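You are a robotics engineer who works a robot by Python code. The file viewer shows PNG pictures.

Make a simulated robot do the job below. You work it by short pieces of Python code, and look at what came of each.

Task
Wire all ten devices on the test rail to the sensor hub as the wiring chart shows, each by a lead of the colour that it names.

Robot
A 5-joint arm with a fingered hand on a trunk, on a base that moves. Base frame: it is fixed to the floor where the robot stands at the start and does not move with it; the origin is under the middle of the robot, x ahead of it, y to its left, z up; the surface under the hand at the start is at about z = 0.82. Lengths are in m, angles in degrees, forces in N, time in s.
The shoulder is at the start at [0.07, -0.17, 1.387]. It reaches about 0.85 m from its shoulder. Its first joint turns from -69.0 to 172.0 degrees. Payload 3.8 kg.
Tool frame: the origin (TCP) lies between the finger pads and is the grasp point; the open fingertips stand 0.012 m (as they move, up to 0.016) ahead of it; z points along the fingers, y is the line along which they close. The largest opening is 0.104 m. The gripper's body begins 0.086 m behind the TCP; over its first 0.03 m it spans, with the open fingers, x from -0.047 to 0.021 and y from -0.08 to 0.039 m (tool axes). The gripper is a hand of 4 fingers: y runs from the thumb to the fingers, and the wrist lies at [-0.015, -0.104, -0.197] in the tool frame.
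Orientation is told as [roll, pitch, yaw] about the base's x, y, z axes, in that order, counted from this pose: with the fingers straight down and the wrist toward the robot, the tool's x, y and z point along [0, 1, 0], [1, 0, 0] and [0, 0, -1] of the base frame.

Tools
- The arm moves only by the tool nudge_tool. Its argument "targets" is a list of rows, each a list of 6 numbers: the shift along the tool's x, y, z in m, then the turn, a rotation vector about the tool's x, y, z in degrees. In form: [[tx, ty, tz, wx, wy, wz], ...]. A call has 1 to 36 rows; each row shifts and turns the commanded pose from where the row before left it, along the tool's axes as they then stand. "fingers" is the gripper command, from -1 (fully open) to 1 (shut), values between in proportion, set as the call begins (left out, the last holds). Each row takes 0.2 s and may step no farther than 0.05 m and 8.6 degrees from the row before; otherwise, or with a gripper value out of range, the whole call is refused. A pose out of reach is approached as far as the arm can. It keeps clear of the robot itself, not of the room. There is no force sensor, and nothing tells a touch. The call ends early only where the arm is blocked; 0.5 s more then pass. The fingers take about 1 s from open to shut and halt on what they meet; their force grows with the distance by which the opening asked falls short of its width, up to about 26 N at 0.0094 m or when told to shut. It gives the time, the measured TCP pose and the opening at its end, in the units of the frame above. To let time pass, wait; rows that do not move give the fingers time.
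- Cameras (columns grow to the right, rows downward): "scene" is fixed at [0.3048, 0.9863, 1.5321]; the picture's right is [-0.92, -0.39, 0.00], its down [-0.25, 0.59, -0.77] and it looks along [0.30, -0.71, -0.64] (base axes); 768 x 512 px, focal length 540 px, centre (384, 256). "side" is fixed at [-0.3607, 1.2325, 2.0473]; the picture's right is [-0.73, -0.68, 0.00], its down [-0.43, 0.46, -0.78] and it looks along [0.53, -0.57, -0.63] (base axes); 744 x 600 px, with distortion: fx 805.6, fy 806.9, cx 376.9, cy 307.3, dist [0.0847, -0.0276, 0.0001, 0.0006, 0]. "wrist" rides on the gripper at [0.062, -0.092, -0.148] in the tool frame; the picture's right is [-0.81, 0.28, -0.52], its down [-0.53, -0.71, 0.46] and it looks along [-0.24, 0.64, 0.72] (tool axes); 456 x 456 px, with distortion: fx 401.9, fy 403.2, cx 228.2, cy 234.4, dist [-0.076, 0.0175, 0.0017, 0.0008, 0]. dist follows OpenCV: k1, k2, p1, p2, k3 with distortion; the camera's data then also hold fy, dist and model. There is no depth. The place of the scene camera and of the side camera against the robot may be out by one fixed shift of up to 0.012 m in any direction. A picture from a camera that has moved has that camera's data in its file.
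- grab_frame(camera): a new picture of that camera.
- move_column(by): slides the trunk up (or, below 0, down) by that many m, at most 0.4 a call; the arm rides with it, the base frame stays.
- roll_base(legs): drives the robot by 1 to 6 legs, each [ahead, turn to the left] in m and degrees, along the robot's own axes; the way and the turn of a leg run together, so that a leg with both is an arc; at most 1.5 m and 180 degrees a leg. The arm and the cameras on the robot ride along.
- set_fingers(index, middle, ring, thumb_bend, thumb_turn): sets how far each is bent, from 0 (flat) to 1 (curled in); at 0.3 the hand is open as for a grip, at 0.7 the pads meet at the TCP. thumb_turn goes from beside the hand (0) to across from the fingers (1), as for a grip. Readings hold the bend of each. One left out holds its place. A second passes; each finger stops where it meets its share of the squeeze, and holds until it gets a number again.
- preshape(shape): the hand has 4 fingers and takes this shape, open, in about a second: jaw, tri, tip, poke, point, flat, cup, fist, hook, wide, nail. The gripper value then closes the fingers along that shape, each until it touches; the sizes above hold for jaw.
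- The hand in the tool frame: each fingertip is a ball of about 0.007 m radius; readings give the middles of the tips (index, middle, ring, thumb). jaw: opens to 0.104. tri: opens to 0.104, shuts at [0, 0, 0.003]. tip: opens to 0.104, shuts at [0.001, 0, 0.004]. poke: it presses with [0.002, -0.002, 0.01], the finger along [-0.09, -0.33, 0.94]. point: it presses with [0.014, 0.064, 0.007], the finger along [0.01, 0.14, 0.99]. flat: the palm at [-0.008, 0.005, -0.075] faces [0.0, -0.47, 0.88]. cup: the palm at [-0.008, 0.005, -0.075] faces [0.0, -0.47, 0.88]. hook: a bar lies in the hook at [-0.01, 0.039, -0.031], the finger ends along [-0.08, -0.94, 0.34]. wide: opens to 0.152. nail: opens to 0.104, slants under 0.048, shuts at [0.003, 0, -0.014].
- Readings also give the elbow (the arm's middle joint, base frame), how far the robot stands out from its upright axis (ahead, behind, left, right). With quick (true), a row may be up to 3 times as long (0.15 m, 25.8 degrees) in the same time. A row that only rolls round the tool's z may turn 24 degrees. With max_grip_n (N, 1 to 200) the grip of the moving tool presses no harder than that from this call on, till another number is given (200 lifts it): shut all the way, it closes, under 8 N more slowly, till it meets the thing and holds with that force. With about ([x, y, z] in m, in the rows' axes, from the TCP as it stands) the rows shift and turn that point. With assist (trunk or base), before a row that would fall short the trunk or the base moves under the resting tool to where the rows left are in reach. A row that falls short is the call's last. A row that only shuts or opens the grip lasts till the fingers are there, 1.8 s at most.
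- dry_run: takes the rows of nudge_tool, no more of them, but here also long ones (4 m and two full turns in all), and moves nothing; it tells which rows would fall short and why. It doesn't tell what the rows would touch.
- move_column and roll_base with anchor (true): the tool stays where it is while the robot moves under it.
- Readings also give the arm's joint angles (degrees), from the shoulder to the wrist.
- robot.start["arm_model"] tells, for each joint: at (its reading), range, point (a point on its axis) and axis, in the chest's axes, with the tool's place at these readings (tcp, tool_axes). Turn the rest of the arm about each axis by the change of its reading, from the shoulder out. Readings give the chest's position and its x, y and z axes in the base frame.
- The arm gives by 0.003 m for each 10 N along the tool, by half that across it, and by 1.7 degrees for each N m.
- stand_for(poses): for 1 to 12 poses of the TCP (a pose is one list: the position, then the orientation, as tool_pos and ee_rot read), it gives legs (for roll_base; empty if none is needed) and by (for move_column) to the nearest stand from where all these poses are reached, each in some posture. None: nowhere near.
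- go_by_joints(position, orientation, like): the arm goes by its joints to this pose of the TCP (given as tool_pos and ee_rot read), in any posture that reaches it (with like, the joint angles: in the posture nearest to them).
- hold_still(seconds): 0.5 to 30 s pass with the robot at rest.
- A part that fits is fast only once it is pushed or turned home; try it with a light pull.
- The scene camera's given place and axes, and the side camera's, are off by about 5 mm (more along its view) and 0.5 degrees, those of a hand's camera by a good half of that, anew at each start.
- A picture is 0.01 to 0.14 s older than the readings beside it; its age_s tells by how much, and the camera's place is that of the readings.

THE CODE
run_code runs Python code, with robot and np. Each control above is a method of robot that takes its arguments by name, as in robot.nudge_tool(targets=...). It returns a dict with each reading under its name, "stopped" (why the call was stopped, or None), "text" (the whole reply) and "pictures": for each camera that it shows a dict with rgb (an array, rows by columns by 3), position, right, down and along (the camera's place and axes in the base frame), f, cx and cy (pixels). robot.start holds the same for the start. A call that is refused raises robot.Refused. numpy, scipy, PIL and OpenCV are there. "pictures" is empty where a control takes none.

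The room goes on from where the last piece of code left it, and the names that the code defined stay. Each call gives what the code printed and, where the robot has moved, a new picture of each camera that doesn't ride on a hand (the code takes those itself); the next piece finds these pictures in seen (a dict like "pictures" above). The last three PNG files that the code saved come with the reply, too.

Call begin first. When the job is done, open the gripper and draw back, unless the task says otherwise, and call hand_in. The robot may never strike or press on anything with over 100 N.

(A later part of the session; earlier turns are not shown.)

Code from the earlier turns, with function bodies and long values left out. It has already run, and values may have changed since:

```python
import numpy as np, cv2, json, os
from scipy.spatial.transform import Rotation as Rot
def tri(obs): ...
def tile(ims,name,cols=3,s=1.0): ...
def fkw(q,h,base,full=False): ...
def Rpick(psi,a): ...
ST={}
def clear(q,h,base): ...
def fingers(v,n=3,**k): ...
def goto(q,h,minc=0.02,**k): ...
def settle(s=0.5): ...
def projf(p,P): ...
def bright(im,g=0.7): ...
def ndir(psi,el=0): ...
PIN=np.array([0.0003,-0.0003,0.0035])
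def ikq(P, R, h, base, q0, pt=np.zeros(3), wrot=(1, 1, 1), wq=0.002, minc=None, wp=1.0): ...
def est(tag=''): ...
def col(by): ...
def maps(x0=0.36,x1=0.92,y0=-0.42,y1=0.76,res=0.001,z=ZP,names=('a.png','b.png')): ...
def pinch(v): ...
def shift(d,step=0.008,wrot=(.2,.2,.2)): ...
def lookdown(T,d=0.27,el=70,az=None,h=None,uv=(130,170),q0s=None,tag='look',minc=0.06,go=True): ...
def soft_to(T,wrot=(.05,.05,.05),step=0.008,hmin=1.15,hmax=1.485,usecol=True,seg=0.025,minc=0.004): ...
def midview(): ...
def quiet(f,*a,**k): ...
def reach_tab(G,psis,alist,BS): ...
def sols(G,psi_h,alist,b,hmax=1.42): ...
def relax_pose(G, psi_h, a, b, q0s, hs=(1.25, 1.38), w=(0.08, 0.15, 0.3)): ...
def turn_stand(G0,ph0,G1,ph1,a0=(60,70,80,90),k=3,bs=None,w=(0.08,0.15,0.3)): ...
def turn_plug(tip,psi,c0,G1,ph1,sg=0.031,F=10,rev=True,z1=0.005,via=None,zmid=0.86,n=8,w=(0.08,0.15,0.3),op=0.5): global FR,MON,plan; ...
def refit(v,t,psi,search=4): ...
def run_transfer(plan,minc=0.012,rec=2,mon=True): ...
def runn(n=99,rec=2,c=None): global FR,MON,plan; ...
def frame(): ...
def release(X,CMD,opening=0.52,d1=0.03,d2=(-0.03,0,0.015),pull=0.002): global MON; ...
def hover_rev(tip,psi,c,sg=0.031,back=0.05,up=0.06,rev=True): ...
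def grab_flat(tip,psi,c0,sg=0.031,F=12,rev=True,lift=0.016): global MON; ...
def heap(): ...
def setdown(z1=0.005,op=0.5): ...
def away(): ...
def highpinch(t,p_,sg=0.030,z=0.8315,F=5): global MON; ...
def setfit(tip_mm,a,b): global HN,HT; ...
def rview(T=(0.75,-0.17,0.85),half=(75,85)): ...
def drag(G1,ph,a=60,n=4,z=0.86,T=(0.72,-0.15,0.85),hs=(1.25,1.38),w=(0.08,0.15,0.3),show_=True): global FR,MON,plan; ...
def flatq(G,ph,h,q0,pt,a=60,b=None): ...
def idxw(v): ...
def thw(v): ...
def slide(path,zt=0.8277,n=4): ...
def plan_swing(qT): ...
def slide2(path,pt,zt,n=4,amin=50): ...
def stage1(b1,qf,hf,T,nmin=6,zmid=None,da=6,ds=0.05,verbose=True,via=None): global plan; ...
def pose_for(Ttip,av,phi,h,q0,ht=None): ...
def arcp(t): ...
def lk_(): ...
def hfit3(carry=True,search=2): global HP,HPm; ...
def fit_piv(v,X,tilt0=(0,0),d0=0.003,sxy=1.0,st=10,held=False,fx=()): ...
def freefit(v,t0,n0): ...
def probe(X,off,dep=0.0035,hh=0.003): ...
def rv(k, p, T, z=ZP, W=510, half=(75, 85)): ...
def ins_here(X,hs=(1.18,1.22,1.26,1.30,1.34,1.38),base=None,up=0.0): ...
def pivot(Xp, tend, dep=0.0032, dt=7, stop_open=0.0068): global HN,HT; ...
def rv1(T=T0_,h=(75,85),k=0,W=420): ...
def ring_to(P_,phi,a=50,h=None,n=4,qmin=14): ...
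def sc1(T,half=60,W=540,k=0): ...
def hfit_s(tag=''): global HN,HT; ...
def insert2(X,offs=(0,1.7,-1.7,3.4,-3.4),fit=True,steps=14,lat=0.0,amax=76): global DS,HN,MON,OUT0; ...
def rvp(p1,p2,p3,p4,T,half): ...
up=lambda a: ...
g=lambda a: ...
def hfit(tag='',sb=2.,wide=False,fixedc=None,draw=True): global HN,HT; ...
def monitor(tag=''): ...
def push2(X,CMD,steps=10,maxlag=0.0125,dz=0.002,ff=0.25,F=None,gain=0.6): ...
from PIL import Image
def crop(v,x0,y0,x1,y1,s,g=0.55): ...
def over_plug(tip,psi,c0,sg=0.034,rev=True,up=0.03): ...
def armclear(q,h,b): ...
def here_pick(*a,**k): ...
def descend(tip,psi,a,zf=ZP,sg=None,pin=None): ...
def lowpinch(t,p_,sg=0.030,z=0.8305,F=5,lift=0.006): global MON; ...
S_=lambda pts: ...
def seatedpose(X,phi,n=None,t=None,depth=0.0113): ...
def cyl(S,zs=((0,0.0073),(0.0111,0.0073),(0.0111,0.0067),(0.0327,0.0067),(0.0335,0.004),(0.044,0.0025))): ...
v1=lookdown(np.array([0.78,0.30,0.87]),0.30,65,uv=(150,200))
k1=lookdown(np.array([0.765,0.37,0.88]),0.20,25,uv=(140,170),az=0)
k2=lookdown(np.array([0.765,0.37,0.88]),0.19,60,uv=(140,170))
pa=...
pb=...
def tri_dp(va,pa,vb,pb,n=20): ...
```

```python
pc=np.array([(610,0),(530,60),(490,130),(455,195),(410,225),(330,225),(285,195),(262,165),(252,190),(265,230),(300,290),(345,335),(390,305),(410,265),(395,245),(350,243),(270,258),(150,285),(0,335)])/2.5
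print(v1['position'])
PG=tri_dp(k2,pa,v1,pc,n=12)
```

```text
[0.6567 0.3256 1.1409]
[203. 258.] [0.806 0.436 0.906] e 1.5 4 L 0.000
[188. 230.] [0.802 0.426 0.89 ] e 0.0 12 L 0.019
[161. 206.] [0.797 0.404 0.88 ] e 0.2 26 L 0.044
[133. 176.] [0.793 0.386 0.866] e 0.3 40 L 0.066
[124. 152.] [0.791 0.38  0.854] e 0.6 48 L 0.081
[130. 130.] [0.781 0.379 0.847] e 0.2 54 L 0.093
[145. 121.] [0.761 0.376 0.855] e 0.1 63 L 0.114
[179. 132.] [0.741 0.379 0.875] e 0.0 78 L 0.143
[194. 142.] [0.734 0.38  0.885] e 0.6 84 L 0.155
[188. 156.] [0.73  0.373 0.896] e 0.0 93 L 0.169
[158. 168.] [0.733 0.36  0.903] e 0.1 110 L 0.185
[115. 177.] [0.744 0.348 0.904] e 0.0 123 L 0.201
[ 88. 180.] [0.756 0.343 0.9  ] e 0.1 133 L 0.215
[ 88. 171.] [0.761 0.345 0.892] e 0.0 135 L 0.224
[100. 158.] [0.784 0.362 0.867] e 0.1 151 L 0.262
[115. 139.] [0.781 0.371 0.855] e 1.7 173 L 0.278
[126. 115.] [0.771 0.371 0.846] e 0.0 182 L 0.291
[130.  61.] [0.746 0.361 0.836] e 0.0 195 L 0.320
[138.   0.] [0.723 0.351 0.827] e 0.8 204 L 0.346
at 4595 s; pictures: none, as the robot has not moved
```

```python
print('B1');PB1=tri_dp(k2,np.array([(0,765),(150,690),(300,610),(380,545),(470,470),(530,425),(600,405),(680,410),(725,440),(690,475),(620,485),(500,480),(330,460),(150,465),(20,500)])/3.3,v1,np.array([(620,555),(490,425),(400,335),(330,265),(275,205),(255,160),(258,110),(300,80),(350,115),(378,180),(395,260),(412,320),(425,410),(450,438),(500,410)])/2.5,n=12)
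print('B2');PB2=tri_dp(k2,np.array([(850,690),(740,580),(650,495),(570,460),(535,400),(518,340),(480,440),(380,470),(200,487),(0,475)])/3.3,v1,np.array([(380,-15),(310,95),(280,180),(275,210),(300,195),(335,188),(365,215),(400,275),(415,340),(418,450),(440,530),(500,600)])/2.5,n=12)
print('Y1');PY1=tri_dp(k2,np.array([(820,745),(660,690),(520,655),(430,610),(360,520),(315,450),(280,330),(270,130)])/3.3,v1,np.array([(455,0),(455,100),(468,180),(450,240),(400,290),(320,322),(230,350),(130,450),(0,575)])/2.5,n=12)
```

```text
B1
[  0. 232.] [0.801 0.322 0.906] e 0.7 11 L 0.000
[ 45. 209.] [0.784 0.335 0.9  ] e 0.1 18 L 0.022
[ 91. 185.] [0.767 0.349 0.895] e 0.1 27 L 0.044
[115. 165.] [0.759 0.356 0.888] e 0.2 33 L 0.058
[142. 142.] [0.75  0.366 0.879] e 0.0 41 L 0.073
[161. 129.] [0.744 0.372 0.873] e 0.3 47 L 0.084
[182. 123.] [0.739 0.38  0.87 ] e 0.1 56 L 0.094
[206. 124.] [0.737 0.393 0.868] e 0.2 68 L 0.107
[220. 133.] [0.741 0.403 0.868] e 1.4 78 L 0.118
[209. 144.] [0.751 0.407 0.866] e 0.1 87 L 0.129
[188. 147.] [0.765 0.404 0.859] e 0.3 97 L 0.145
[152. 145.] [0.778 0.389 0.855] e 0.3 109 L 0.165
[100. 139.] [0.791 0.366 0.85 ] e 0.2 123 L 0.192
[ 45. 141.] [0.799 0.34  0.854] e 0.1 138 L 0.219
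[  6. 152.] [0.804 0.323 0.862] e 0.1 150 L 0.239
B2
[258. 209.] [0.749 0.426 0.902] e 3.0 0 L 0.000
[224. 176.] [0.748 0.41  0.886] e 0.3 8 L 0.023
[197. 150.] [0.743 0.39  0.88 ] e 0.3 18 L 0.044
[173. 139.] [0.741 0.375 0.88 ] e 0.1 29 L 0.059
[162. 121.] [0.744 0.374 0.868] e 0.1 35 L 0.072
[157. 103.] [0.749 0.375 0.853] e 0.1 36 L 0.088
[145. 133.] [0.772 0.382 0.853] e 0.2 68 L 0.112
[115. 142.] [0.784 0.371 0.855] e 0.2 80 L 0.128
[ 61. 148.] [0.795 0.347 0.859] e 0.5 96 L 0.155
[  0. 144.] [0.797 0.319 0.863] e 0.7 106 L 0.183
Y1
[248. 226.] [0.765 0.43  0.904] e 6.0 0 L 0.000
[200. 209.] [0.781 0.42  0.886] e 0.1 7 L 0.026
[158. 198.] [0.792 0.399 0.879] e 0.0 20 L 0.051
[130. 185.] [0.797 0.386 0.87 ] e 0.1 30 L 0.068
[109. 158.] [0.801 0.375 0.853] e 0.3 39 L 0.088
[ 95. 136.] [0.796 0.366 0.845] e 0.2 46 L 0.101
[ 85. 100.] [0.784 0.355 0.833] e 0.0 55 L 0.121
[82. 39.] [0.762 0.343 0.817] e 1.3 67 L 0.151
at 4595 s; pictures: none, as the robot has not moved
```

```python
GT=np.array([0.738,0.354,0.898])
for a in (90,100,110):
  for hs in (1.25,1.33):
    en=relax_pose(GT,132,a,ST['base'],[np.array([10,20,95,-70,30.]),np.array([20,20,80,-70,20.])],hs=(hs,),w=(0.15,0.1,0.3));print(a,np.round(en['q']),round(en['h'],3),np.round(en['er']),round(en['ep'],4),round(clear(en['q'],en['h'],ST['base']),3))
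print(ST['base'],ST['q'],ST['h'])
```

```text
90 [ 21.  13.  64. -47. -10.] 1.43 [ 1. 19. -1.] 0.0001 0.027
90 [ 21.  13.  64. -47. -10.] 1.43 [ 1. 19. -1.] 0.0001 0.027
100 [ 20.  13.  64. -46. -11.] 1.43 [ 0.  9. -1.] 0.0 0.028
100 [ 20.  13.  64. -46. -11.] 1.43 [ 0.  9. -1.] 0.0 0.028
110 [ 19.  15.  77. -57. -12.] 1.374 [ 0.  1. -0.] 0.0 0.029
110 [ 19.  15.  77. -57. -12.] 1.374 [ 0.  1. -0.] 0.0 0.029
[ 0.0704  0.2494 37.0704] [  10.5   10.    91.2  -39.2 -131.6] 1.3256
at 4595 s; pictures: none, as the robot has not moved
```

```python
n_=ndir(132)
for h in (1.24,1.28,1.32):
  for roll_ in (-30,-15,15,30):
    Rt=Rot.from_rotvec(np.radians(roll_)*n_).as_matrix()@Rpick(132,100)
    q,ep,er=ikq(GT,Rt,h,ST['base'],np.array([15,20,90,-60,-10.]),pt=PIN,wrot=(.15,.05,.3));P_,R_=fkw(q,h,ST['base'])
    print(h,roll_,np.round(q),np.round(ep,1),np.round(er),'z',np.round(R_[:,2],2),'y',np.round(R_[:,1],2),round(clear(q,h,ST['base']),3))
```

```text
1.24 -30 [  7.  23. 103. -43.   7.] [-0.  0. -0.] [ -0. -10.   0.] z [ 0.58  0.07 -0.81] y [0.64 0.58 0.5 ] 0.04
1.24 -15 [ 15.  20. 102. -64.  -5.] [-0.  0. -0.] [  0. -14.   0.] z [ 0.45 -0.15 -0.88] y [0.72 0.64 0.26] 0.037
1.24 15 [ 34.  15.  85. -94. -20.] [-0.  0. -0.] [  1. -11.   0.] z [ 0.06 -0.44 -0.9 ] y [ 0.72  0.64 -0.27] 0.022
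1.24 30 [  45.   14.   67. -102.  -23.] [ 0.  0. -0.] [ 0. -5.  0.] z [-0.19 -0.52 -0.83] y [ 0.64  0.57 -0.51] 0.016
1.28 -30 [  5.  22.  97. -35.   6.] [-0.  0. -0.] [-0. -8.  0.] z [ 0.57  0.08 -0.82] y [0.64 0.58 0.5 ] 0.04
1.28 -15 [ 13.  19.  97. -56.  -4.] [-0.  0. -0.] [  0. -13.   0.] z [ 0.44 -0.13 -0.89] y [0.72 0.64 0.26] 0.037
1.28 15 [ 31.  15.  81. -87. -19.] [-0.  0. -0.] [  1. -11.   0.] z [ 0.05 -0.43 -0.9 ] y [ 0.72  0.64 -0.27] 0.022
1.28 30 [ 43.  14.  62. -96. -22.] [-0.  0. -0.] [ 0. -5.  0.] z [-0.19 -0.52 -0.83] y [ 0.64  0.58 -0.51] 0.016
1.32 -30 [  5.  20.  90. -27.   6.] [-0.  0. -0.] [-0. -7.  0.] z [ 0.56  0.1  -0.83] y [0.64 0.58 0.5 ] 0.04
1.32 -15 [ 11.  18.  91. -49.  -4.] [-0.  0. -0.] [  0. -12.   0.] z [ 0.42 -0.11 -0.9 ] y [0.72 0.64 0.26] 0.037
1.32 15 [ 30.  14.  75. -81. -18.] [-0.  0. -0.] [  1. -10.   0.] z [ 0.04 -0.42 -0.9 ] y [ 0.72  0.64 -0.27] 0.022
1.32 30 [ 42.  13.  56. -88. -21.] [-0.  0. -0.] [ 0. -5.  0.] z [-0.19 -0.52 -0.83] y [ 0.64  0.58 -0.5 ] 0.016
at 4595 s; pictures: none, as the robot has not moved
```

```python
GC=np.array([0.738,0.354,0.904])
Rt=Rot.from_rotvec(np.radians(-30)*n_).as_matrix()@Rpick(132,100)
GT=GC+0.006*Rt[:,2]
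col(0.06)
q,ep,er=ikq(GT-0.04*Rt[:,2]+[0,0,0.01],Rt,1.30,ST['base'],np.array([6,22,100,-40,6.]),pt=PIN,wrot=(.15,.05,.3));print(q,ep,er)
fingers(0.7,3)
goto(q,1.30,0.02);settle();v=est()
def mark(v,pts,box=(60,150,360,400),s=3.5,cols=None):
    im=crop(v,*box,s,0.5).copy()
    for i,u in enumerate(projf(v,np.array(pts))): cv2.circle(im,(int((u[0]-box[0]+0.5)*s),int((u[1]-box[1]+0.5)*s)),3,(255,0,255) if cols is None else cols[i],-1)
    return im
Image.fromarray(mark(v,np.vstack([PG[6:16],[GC]]),cols=[(255,0,255)]*10+[(255,255,0)])).save('a.png');print(ST['r']['opening'])
```

```text
[  2.9837  23.8487 104.5598 -40.3339   8.6049] [-0.0014  0.0008 -0.0008] [-0.2968 -8.4948  0.1654]
0.0161
at 4605 s; pictures: scene, side, a.png
```

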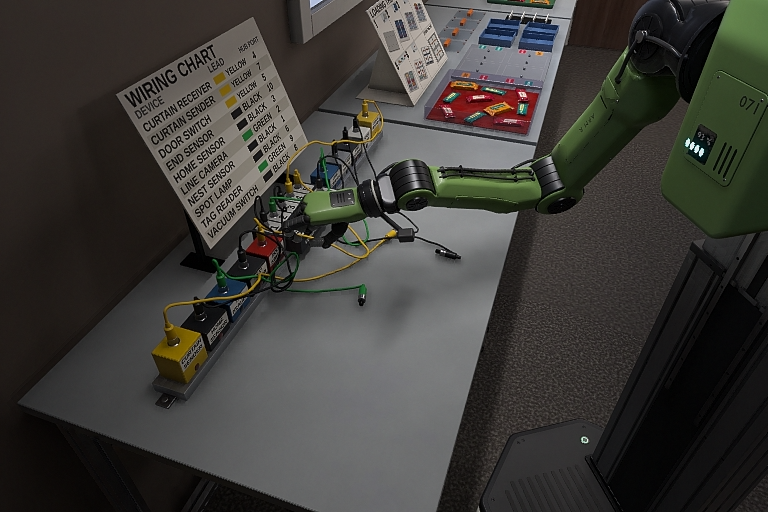

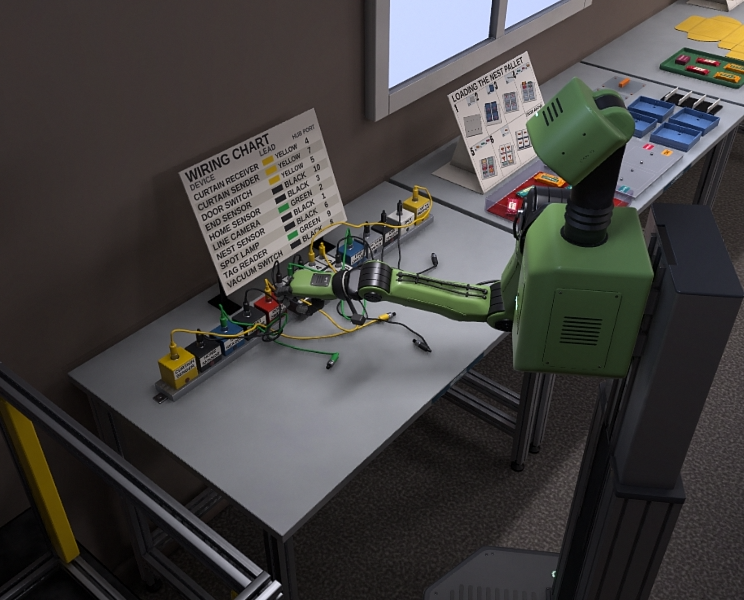

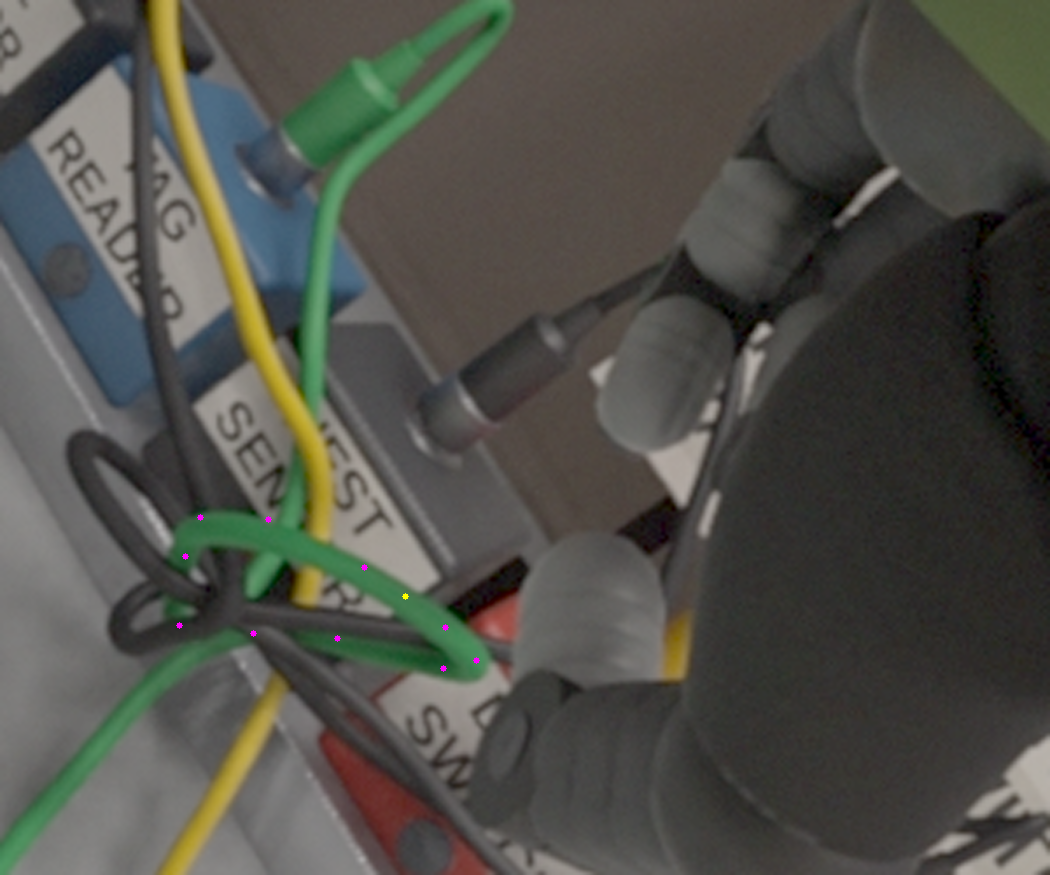

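```python
GT=GC+0.0065*Rt[:,2]
v=soft_to(GT-0.018*Rt[:,2],wrot=(.15,.05,.3),usecol=False)
im0=mark(v,[GC],s=2.5)
v=soft_to(GT,wrot=(.15,.05,.3),usecol=False);print(np.round((pinch(v)-GT)*1000,1))
Image.fromarray(np.hstack([im0,mark(v,[GC],s=2.5)])).save('a.png')
```

```text
[ 0.6  0.4 -0.3]
at 4609 s; pictures: scene, side, a.png
```

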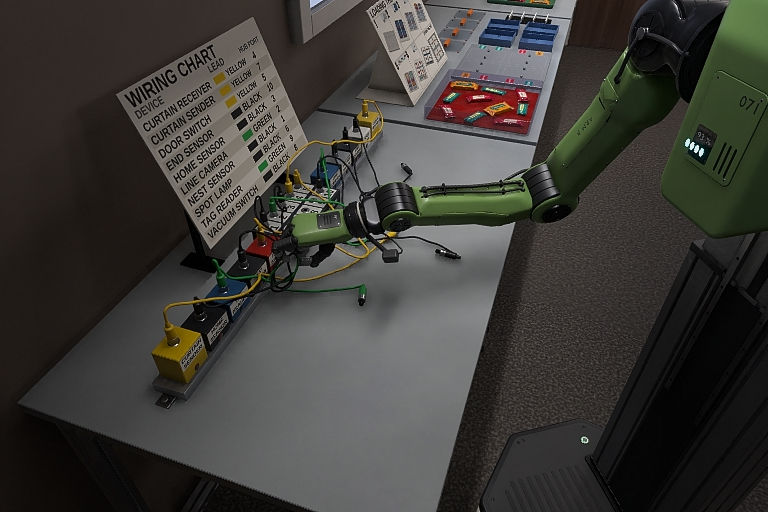

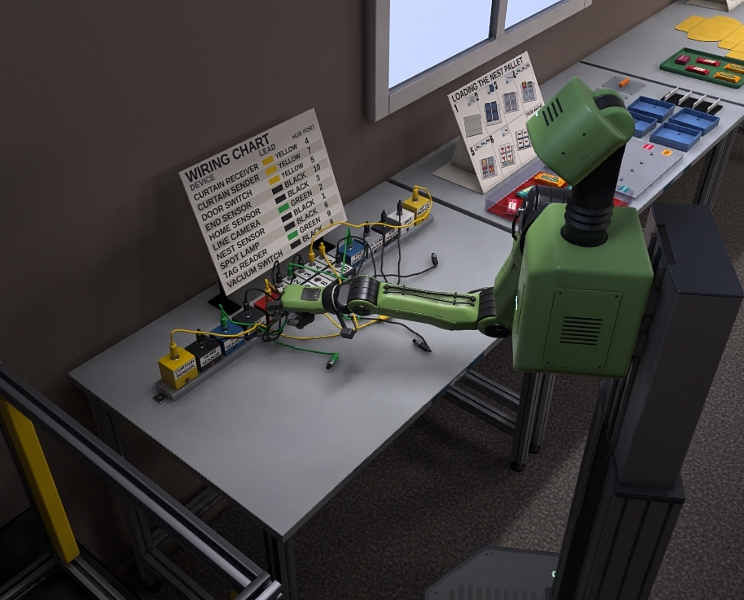

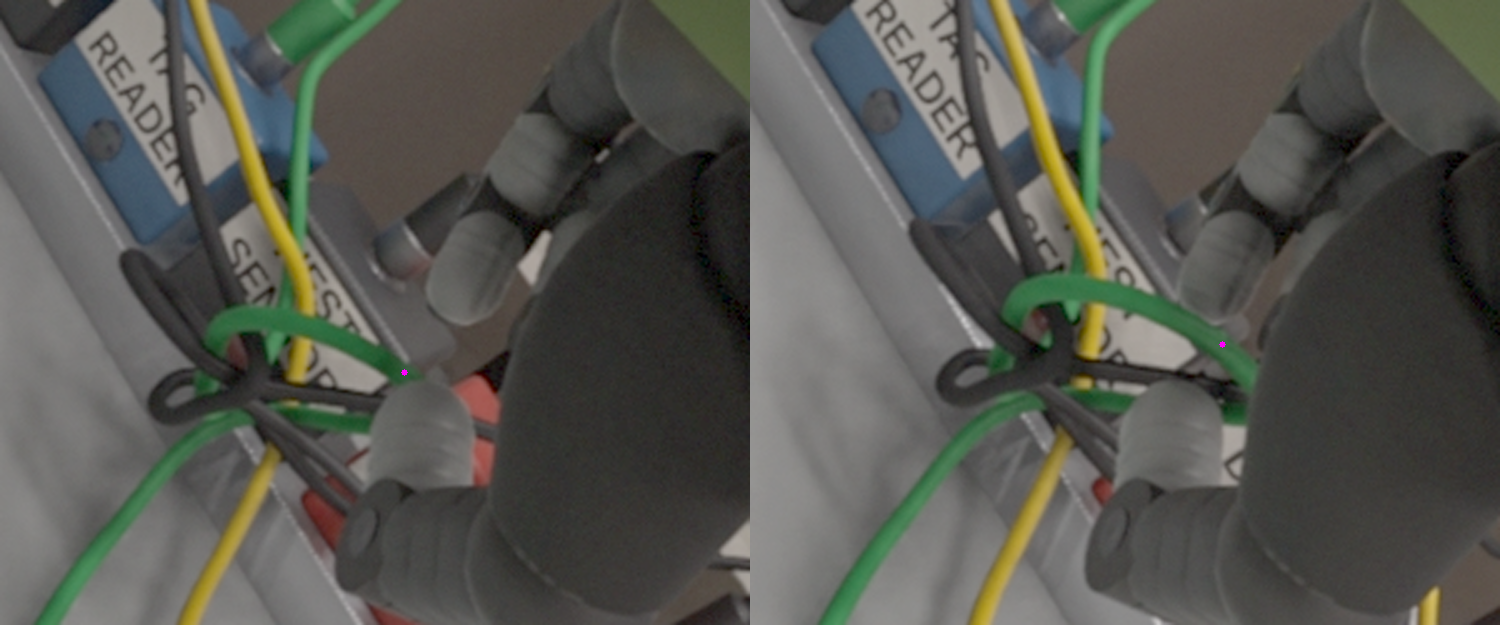

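```python
v=soft_to(GT+0.002*Rt[:,2],wrot=(.15,.05,.3),usecol=False)
fingers(1.0,6,max_grip_n=6);settle();v=est();print(ST['r']['opening']);im0=crop(v,60,150,360,400,2.5,0.5)
col(0.02);settle();v=est();print(ST['r']['opening'])
Image.fromarray(np.hstack([im0,crop(v,60,150,360,400,2.5,0.5)])).save('a.png')
```

```text
0.0
0.0
at 4614 s; pictures: scene, side, a.png
```

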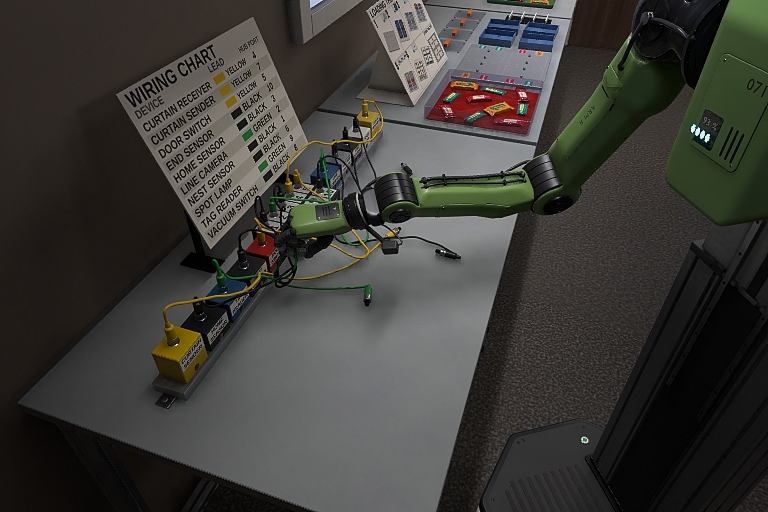

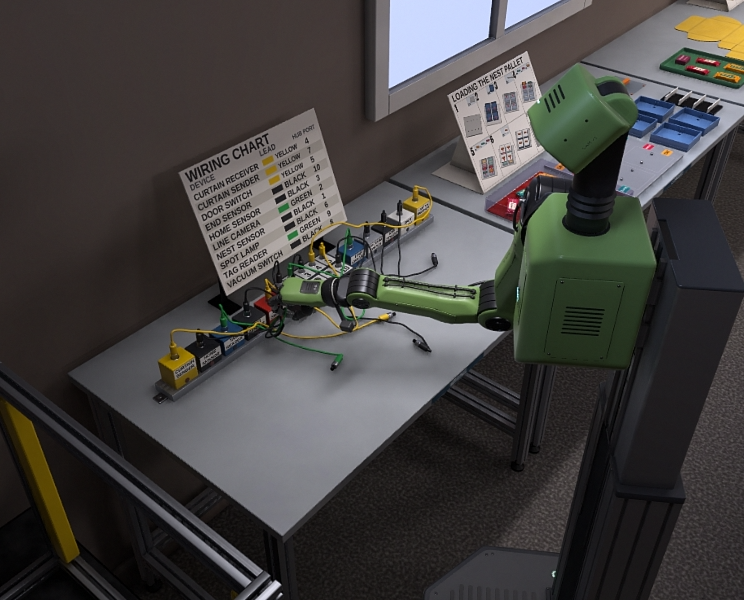

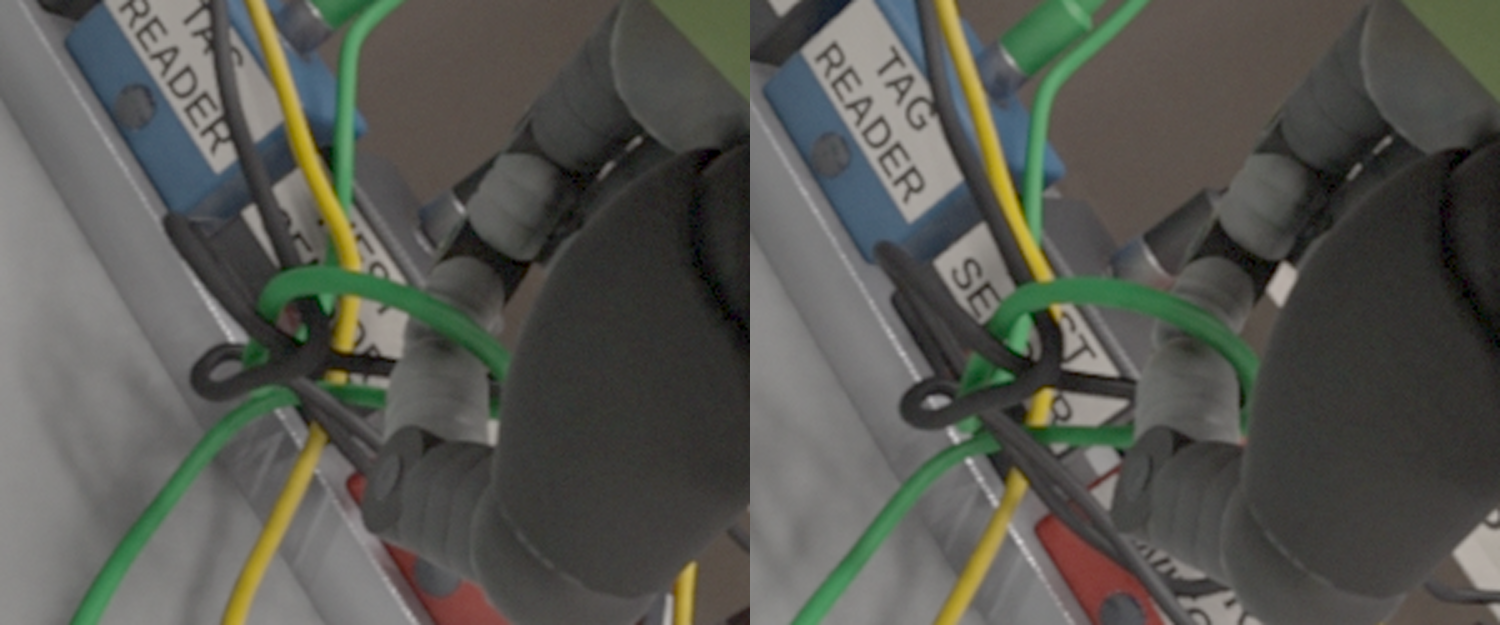

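```python
def kview(v,T=(0.76,0.36,0.90),half=(55,62)):
    tile([cv2.resize(bright(v['rgb'],0.55),(600,600))]+rview(T,half),'b.png',3,0.9)
v=soft_to([0.765,0.358,0.955],wrot=(.1,.05,.1));kview(v)
```

```text
at 4618 s; pictures: scene, side, b.png
```

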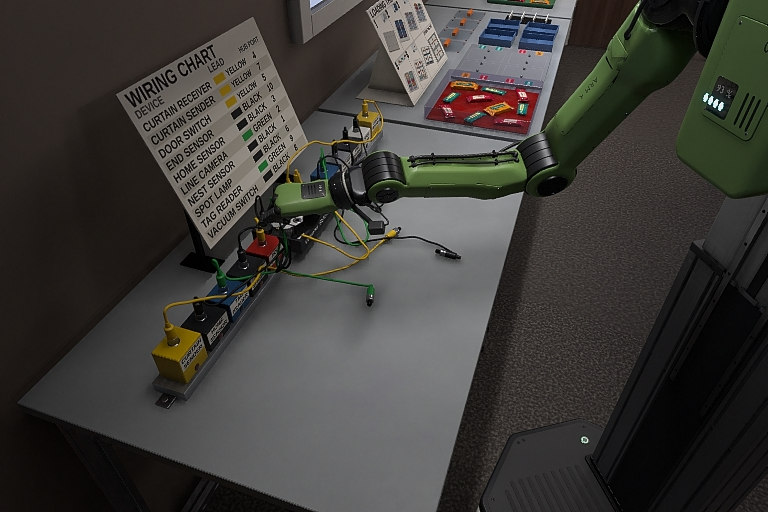

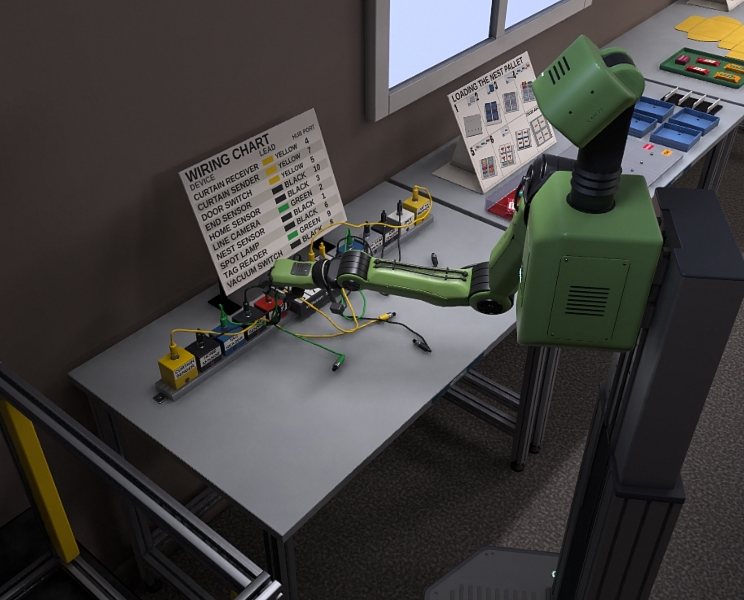

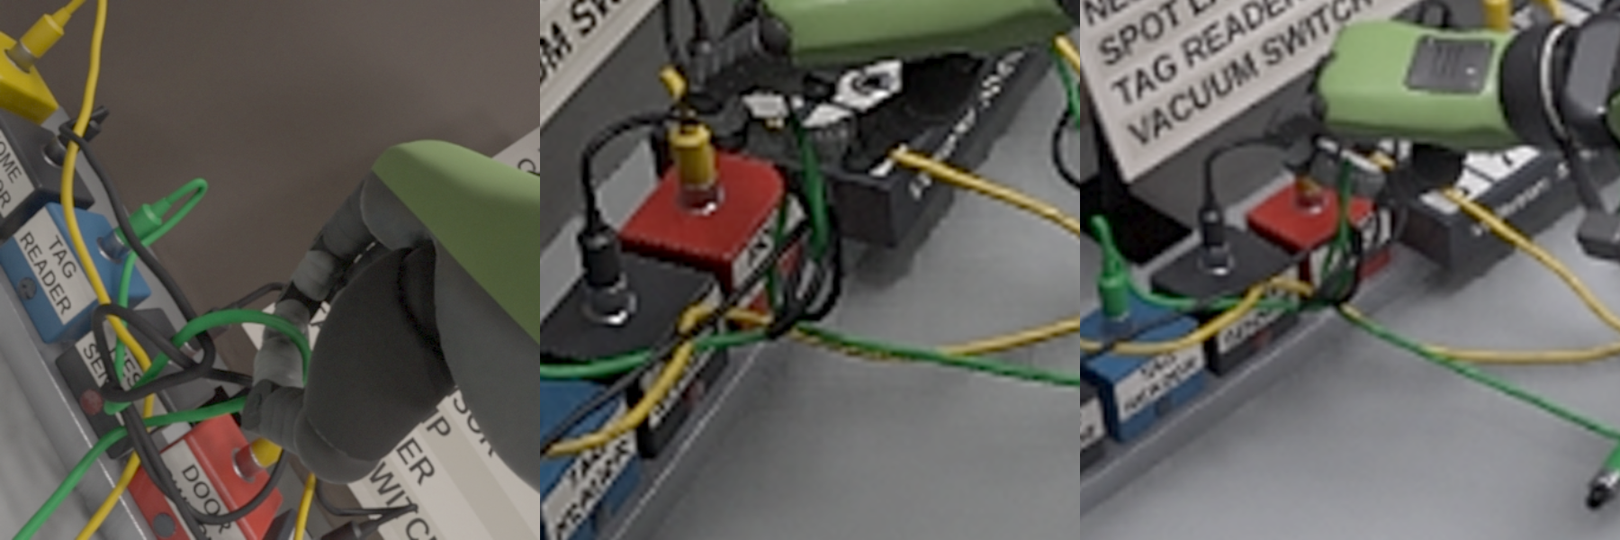

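```python
v=soft_to([0.775,0.358,0.99],wrot=(.1,.05,.1));kview(v,(0.76,0.36,0.92),(65,72))
```

```text
at 4622 s; pictures: scene, side, b.png
```

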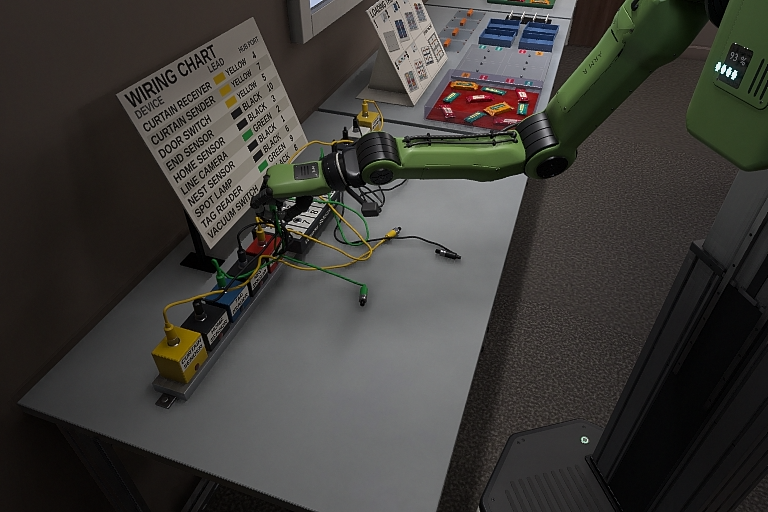

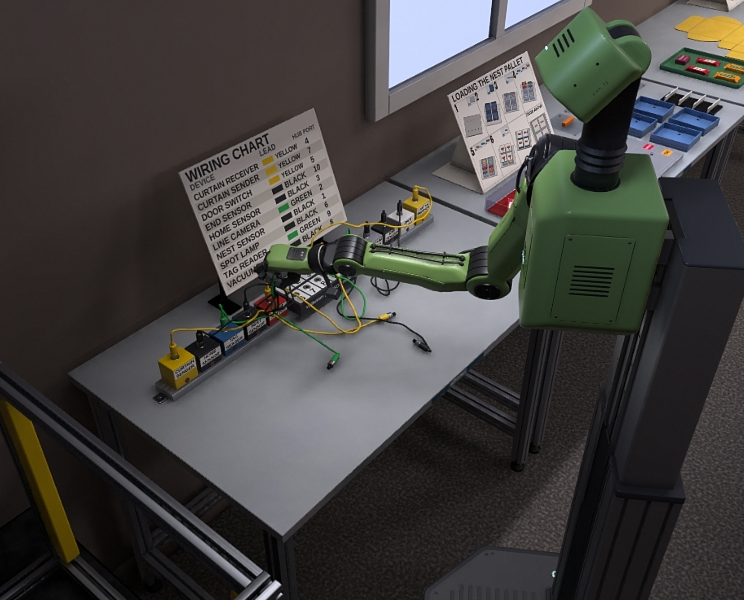

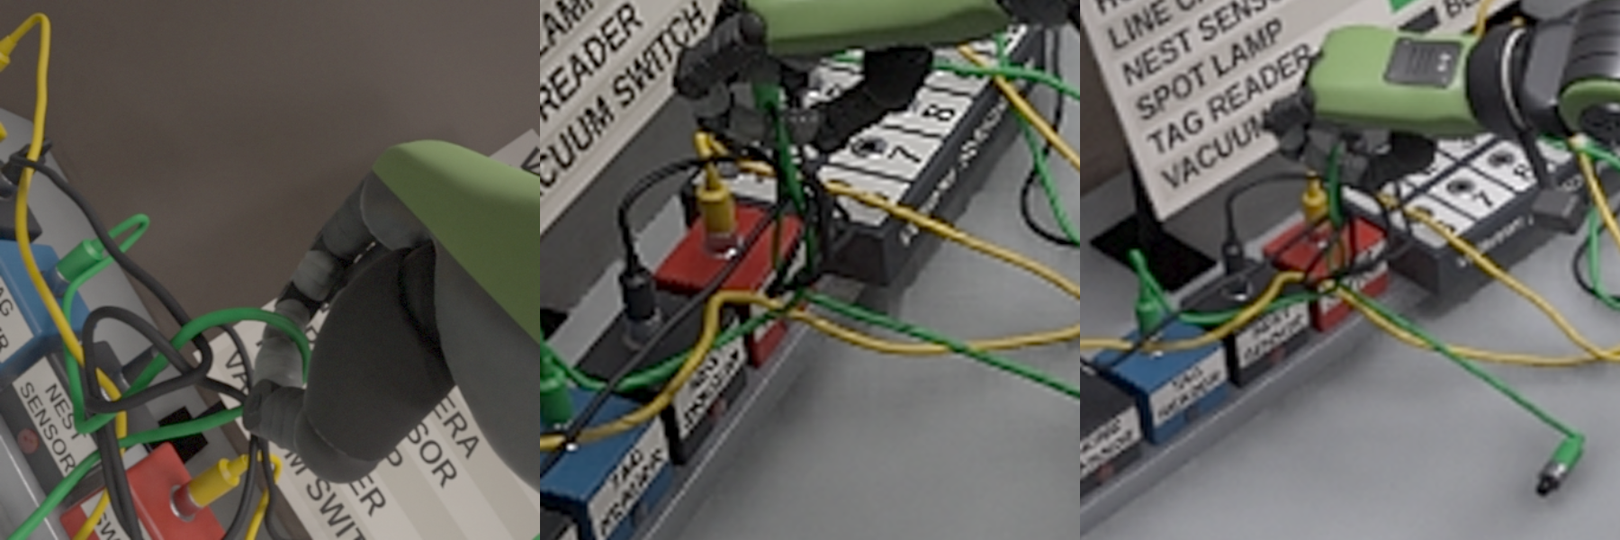

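```python
v=soft_to([0.785,0.365,1.03],wrot=(.1,.05,.1));kview(v,(0.77,0.38,0.94),(75,82))
```

```text
at 4626 s; pictures: scene, side, b.png
```

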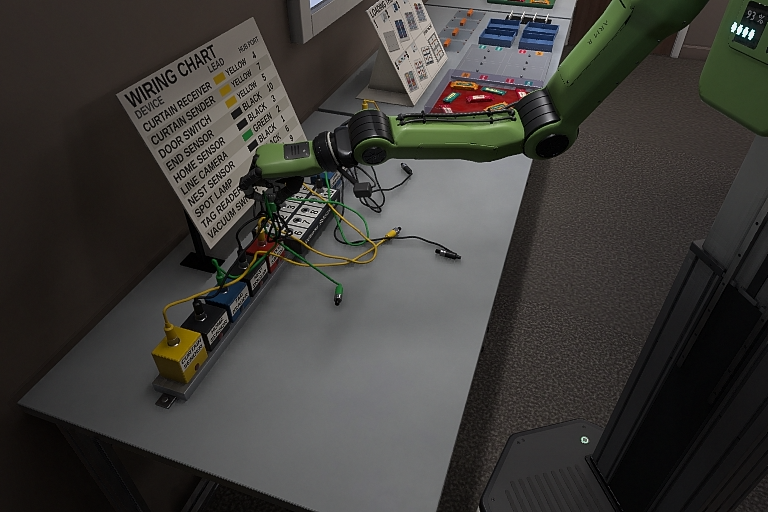

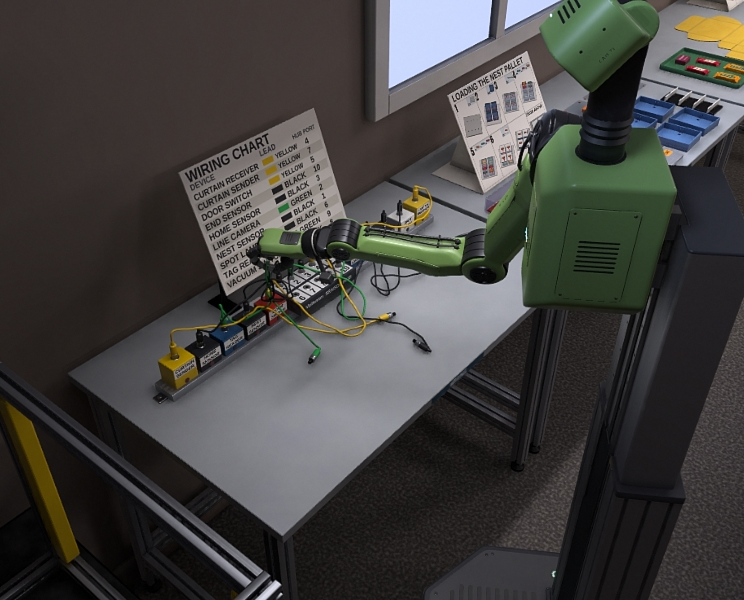

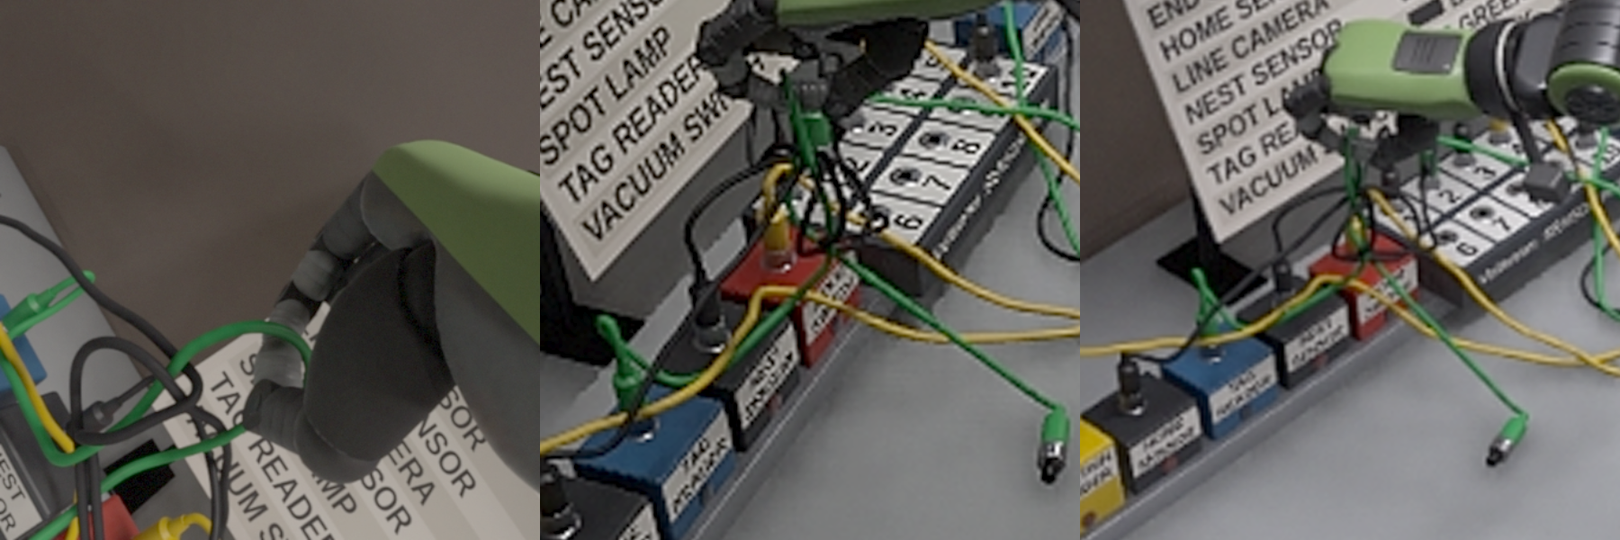

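```python
v=soft_to([0.79,0.372,1.07],wrot=(.1,.05,.1));kview(v,(0.77,0.39,0.96),(80,88))
```

```text
at 4631 s; pictures: scene, side, b.png
```

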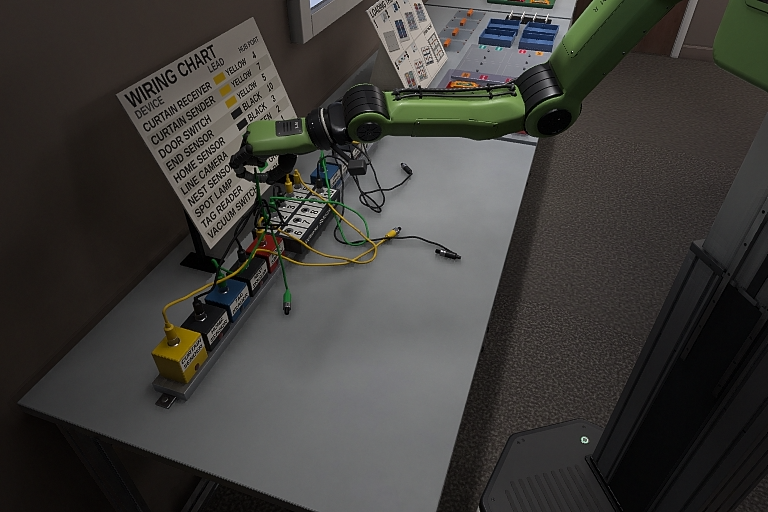

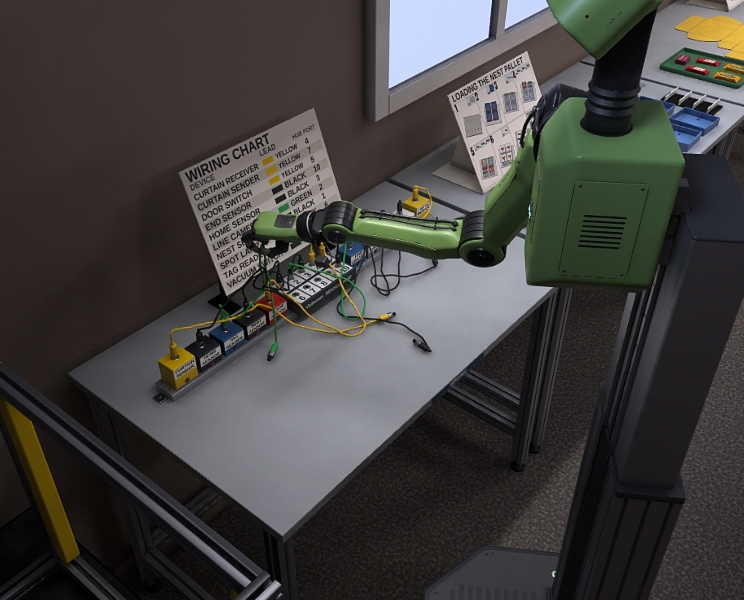

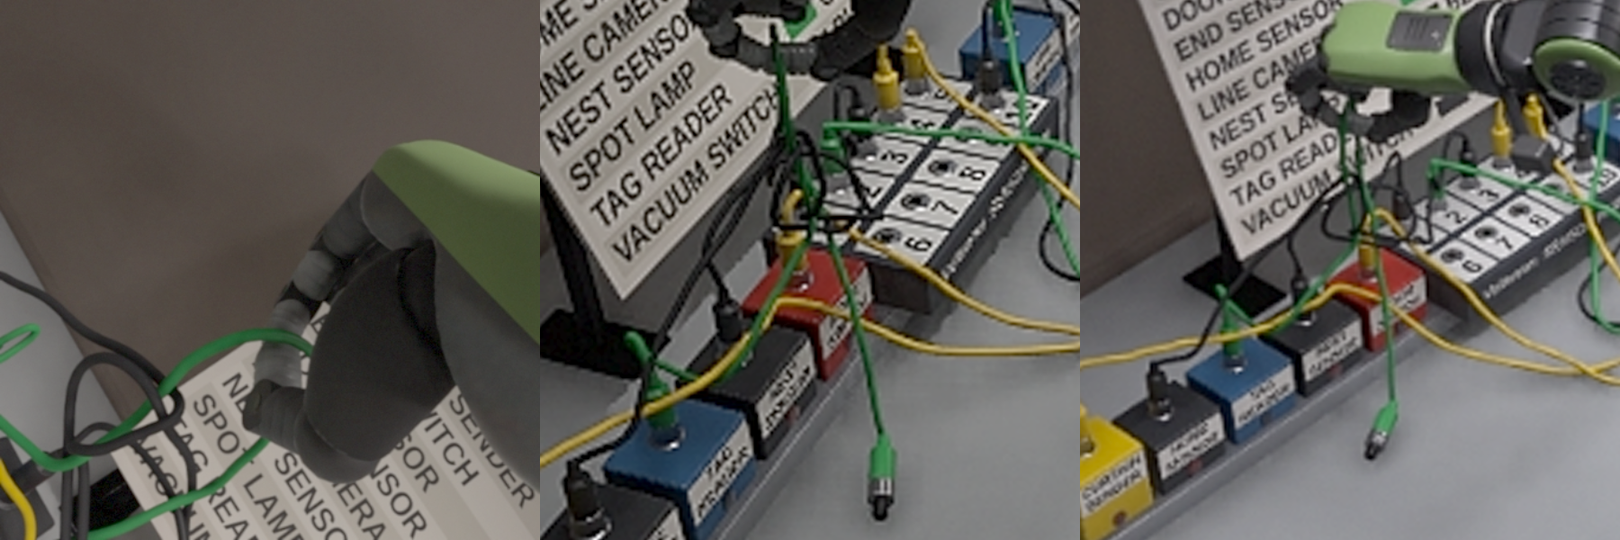

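```python
v=soft_to([0.79,0.385,1.105],wrot=(.1,.05,.1));kview(v,(0.78,0.40,0.98),(80,88))
```

```text
at 4634 s; pictures: scene, side, b.png
```

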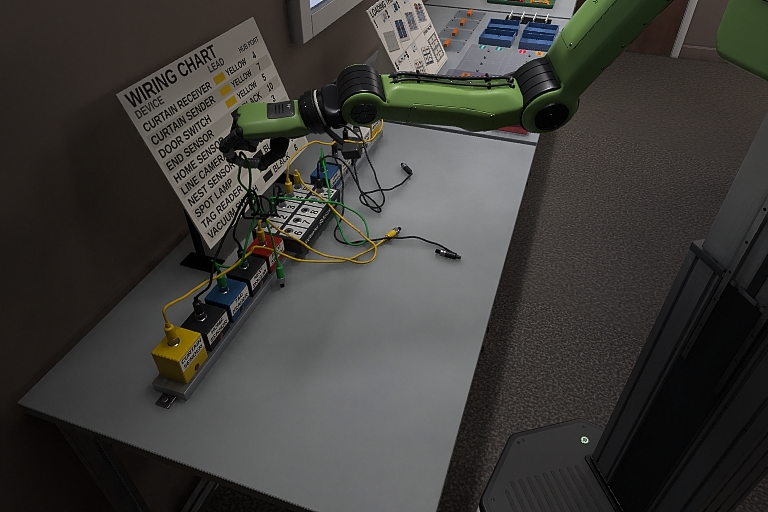

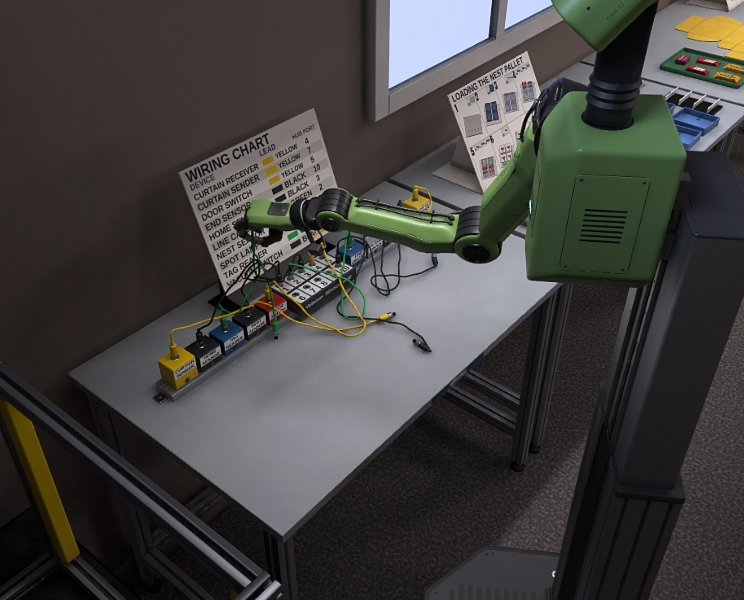

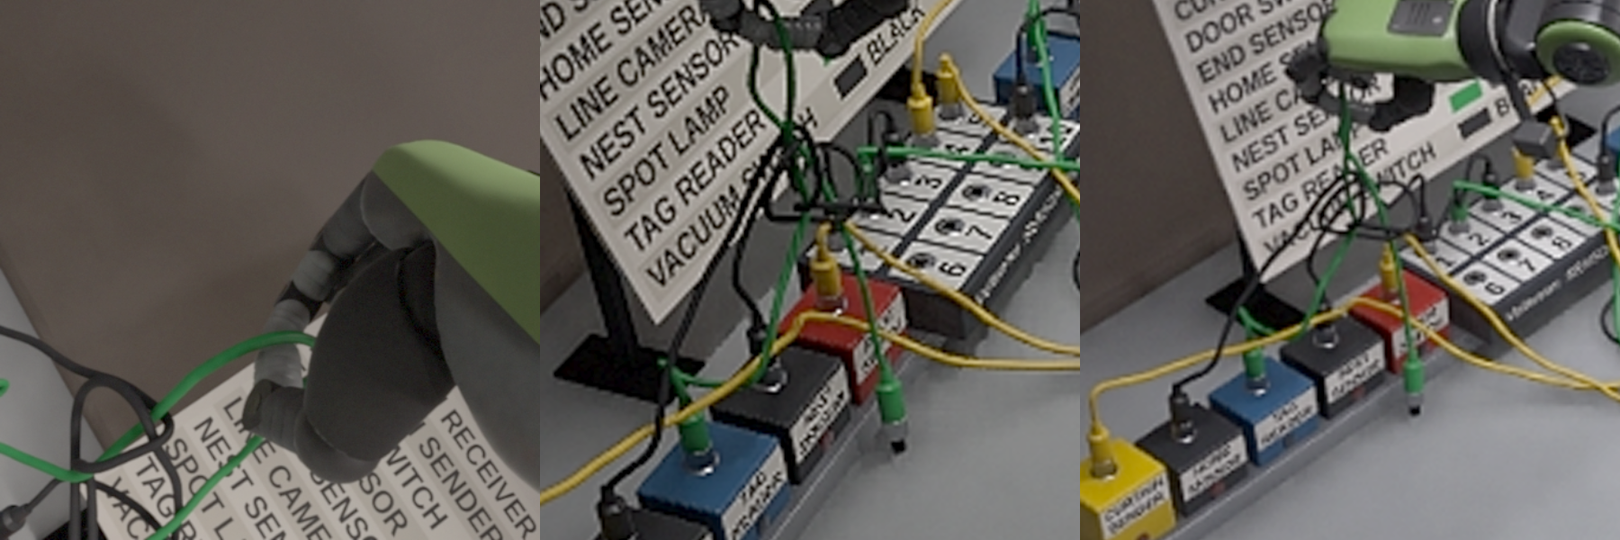

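```python
v=soft_to([0.795,0.39,1.155],wrot=(.1,.05,.1));kview(v,(0.79,0.40,1.0),(85,92))
```

```text
at 4638 s; pictures: scene, side, b.png
```

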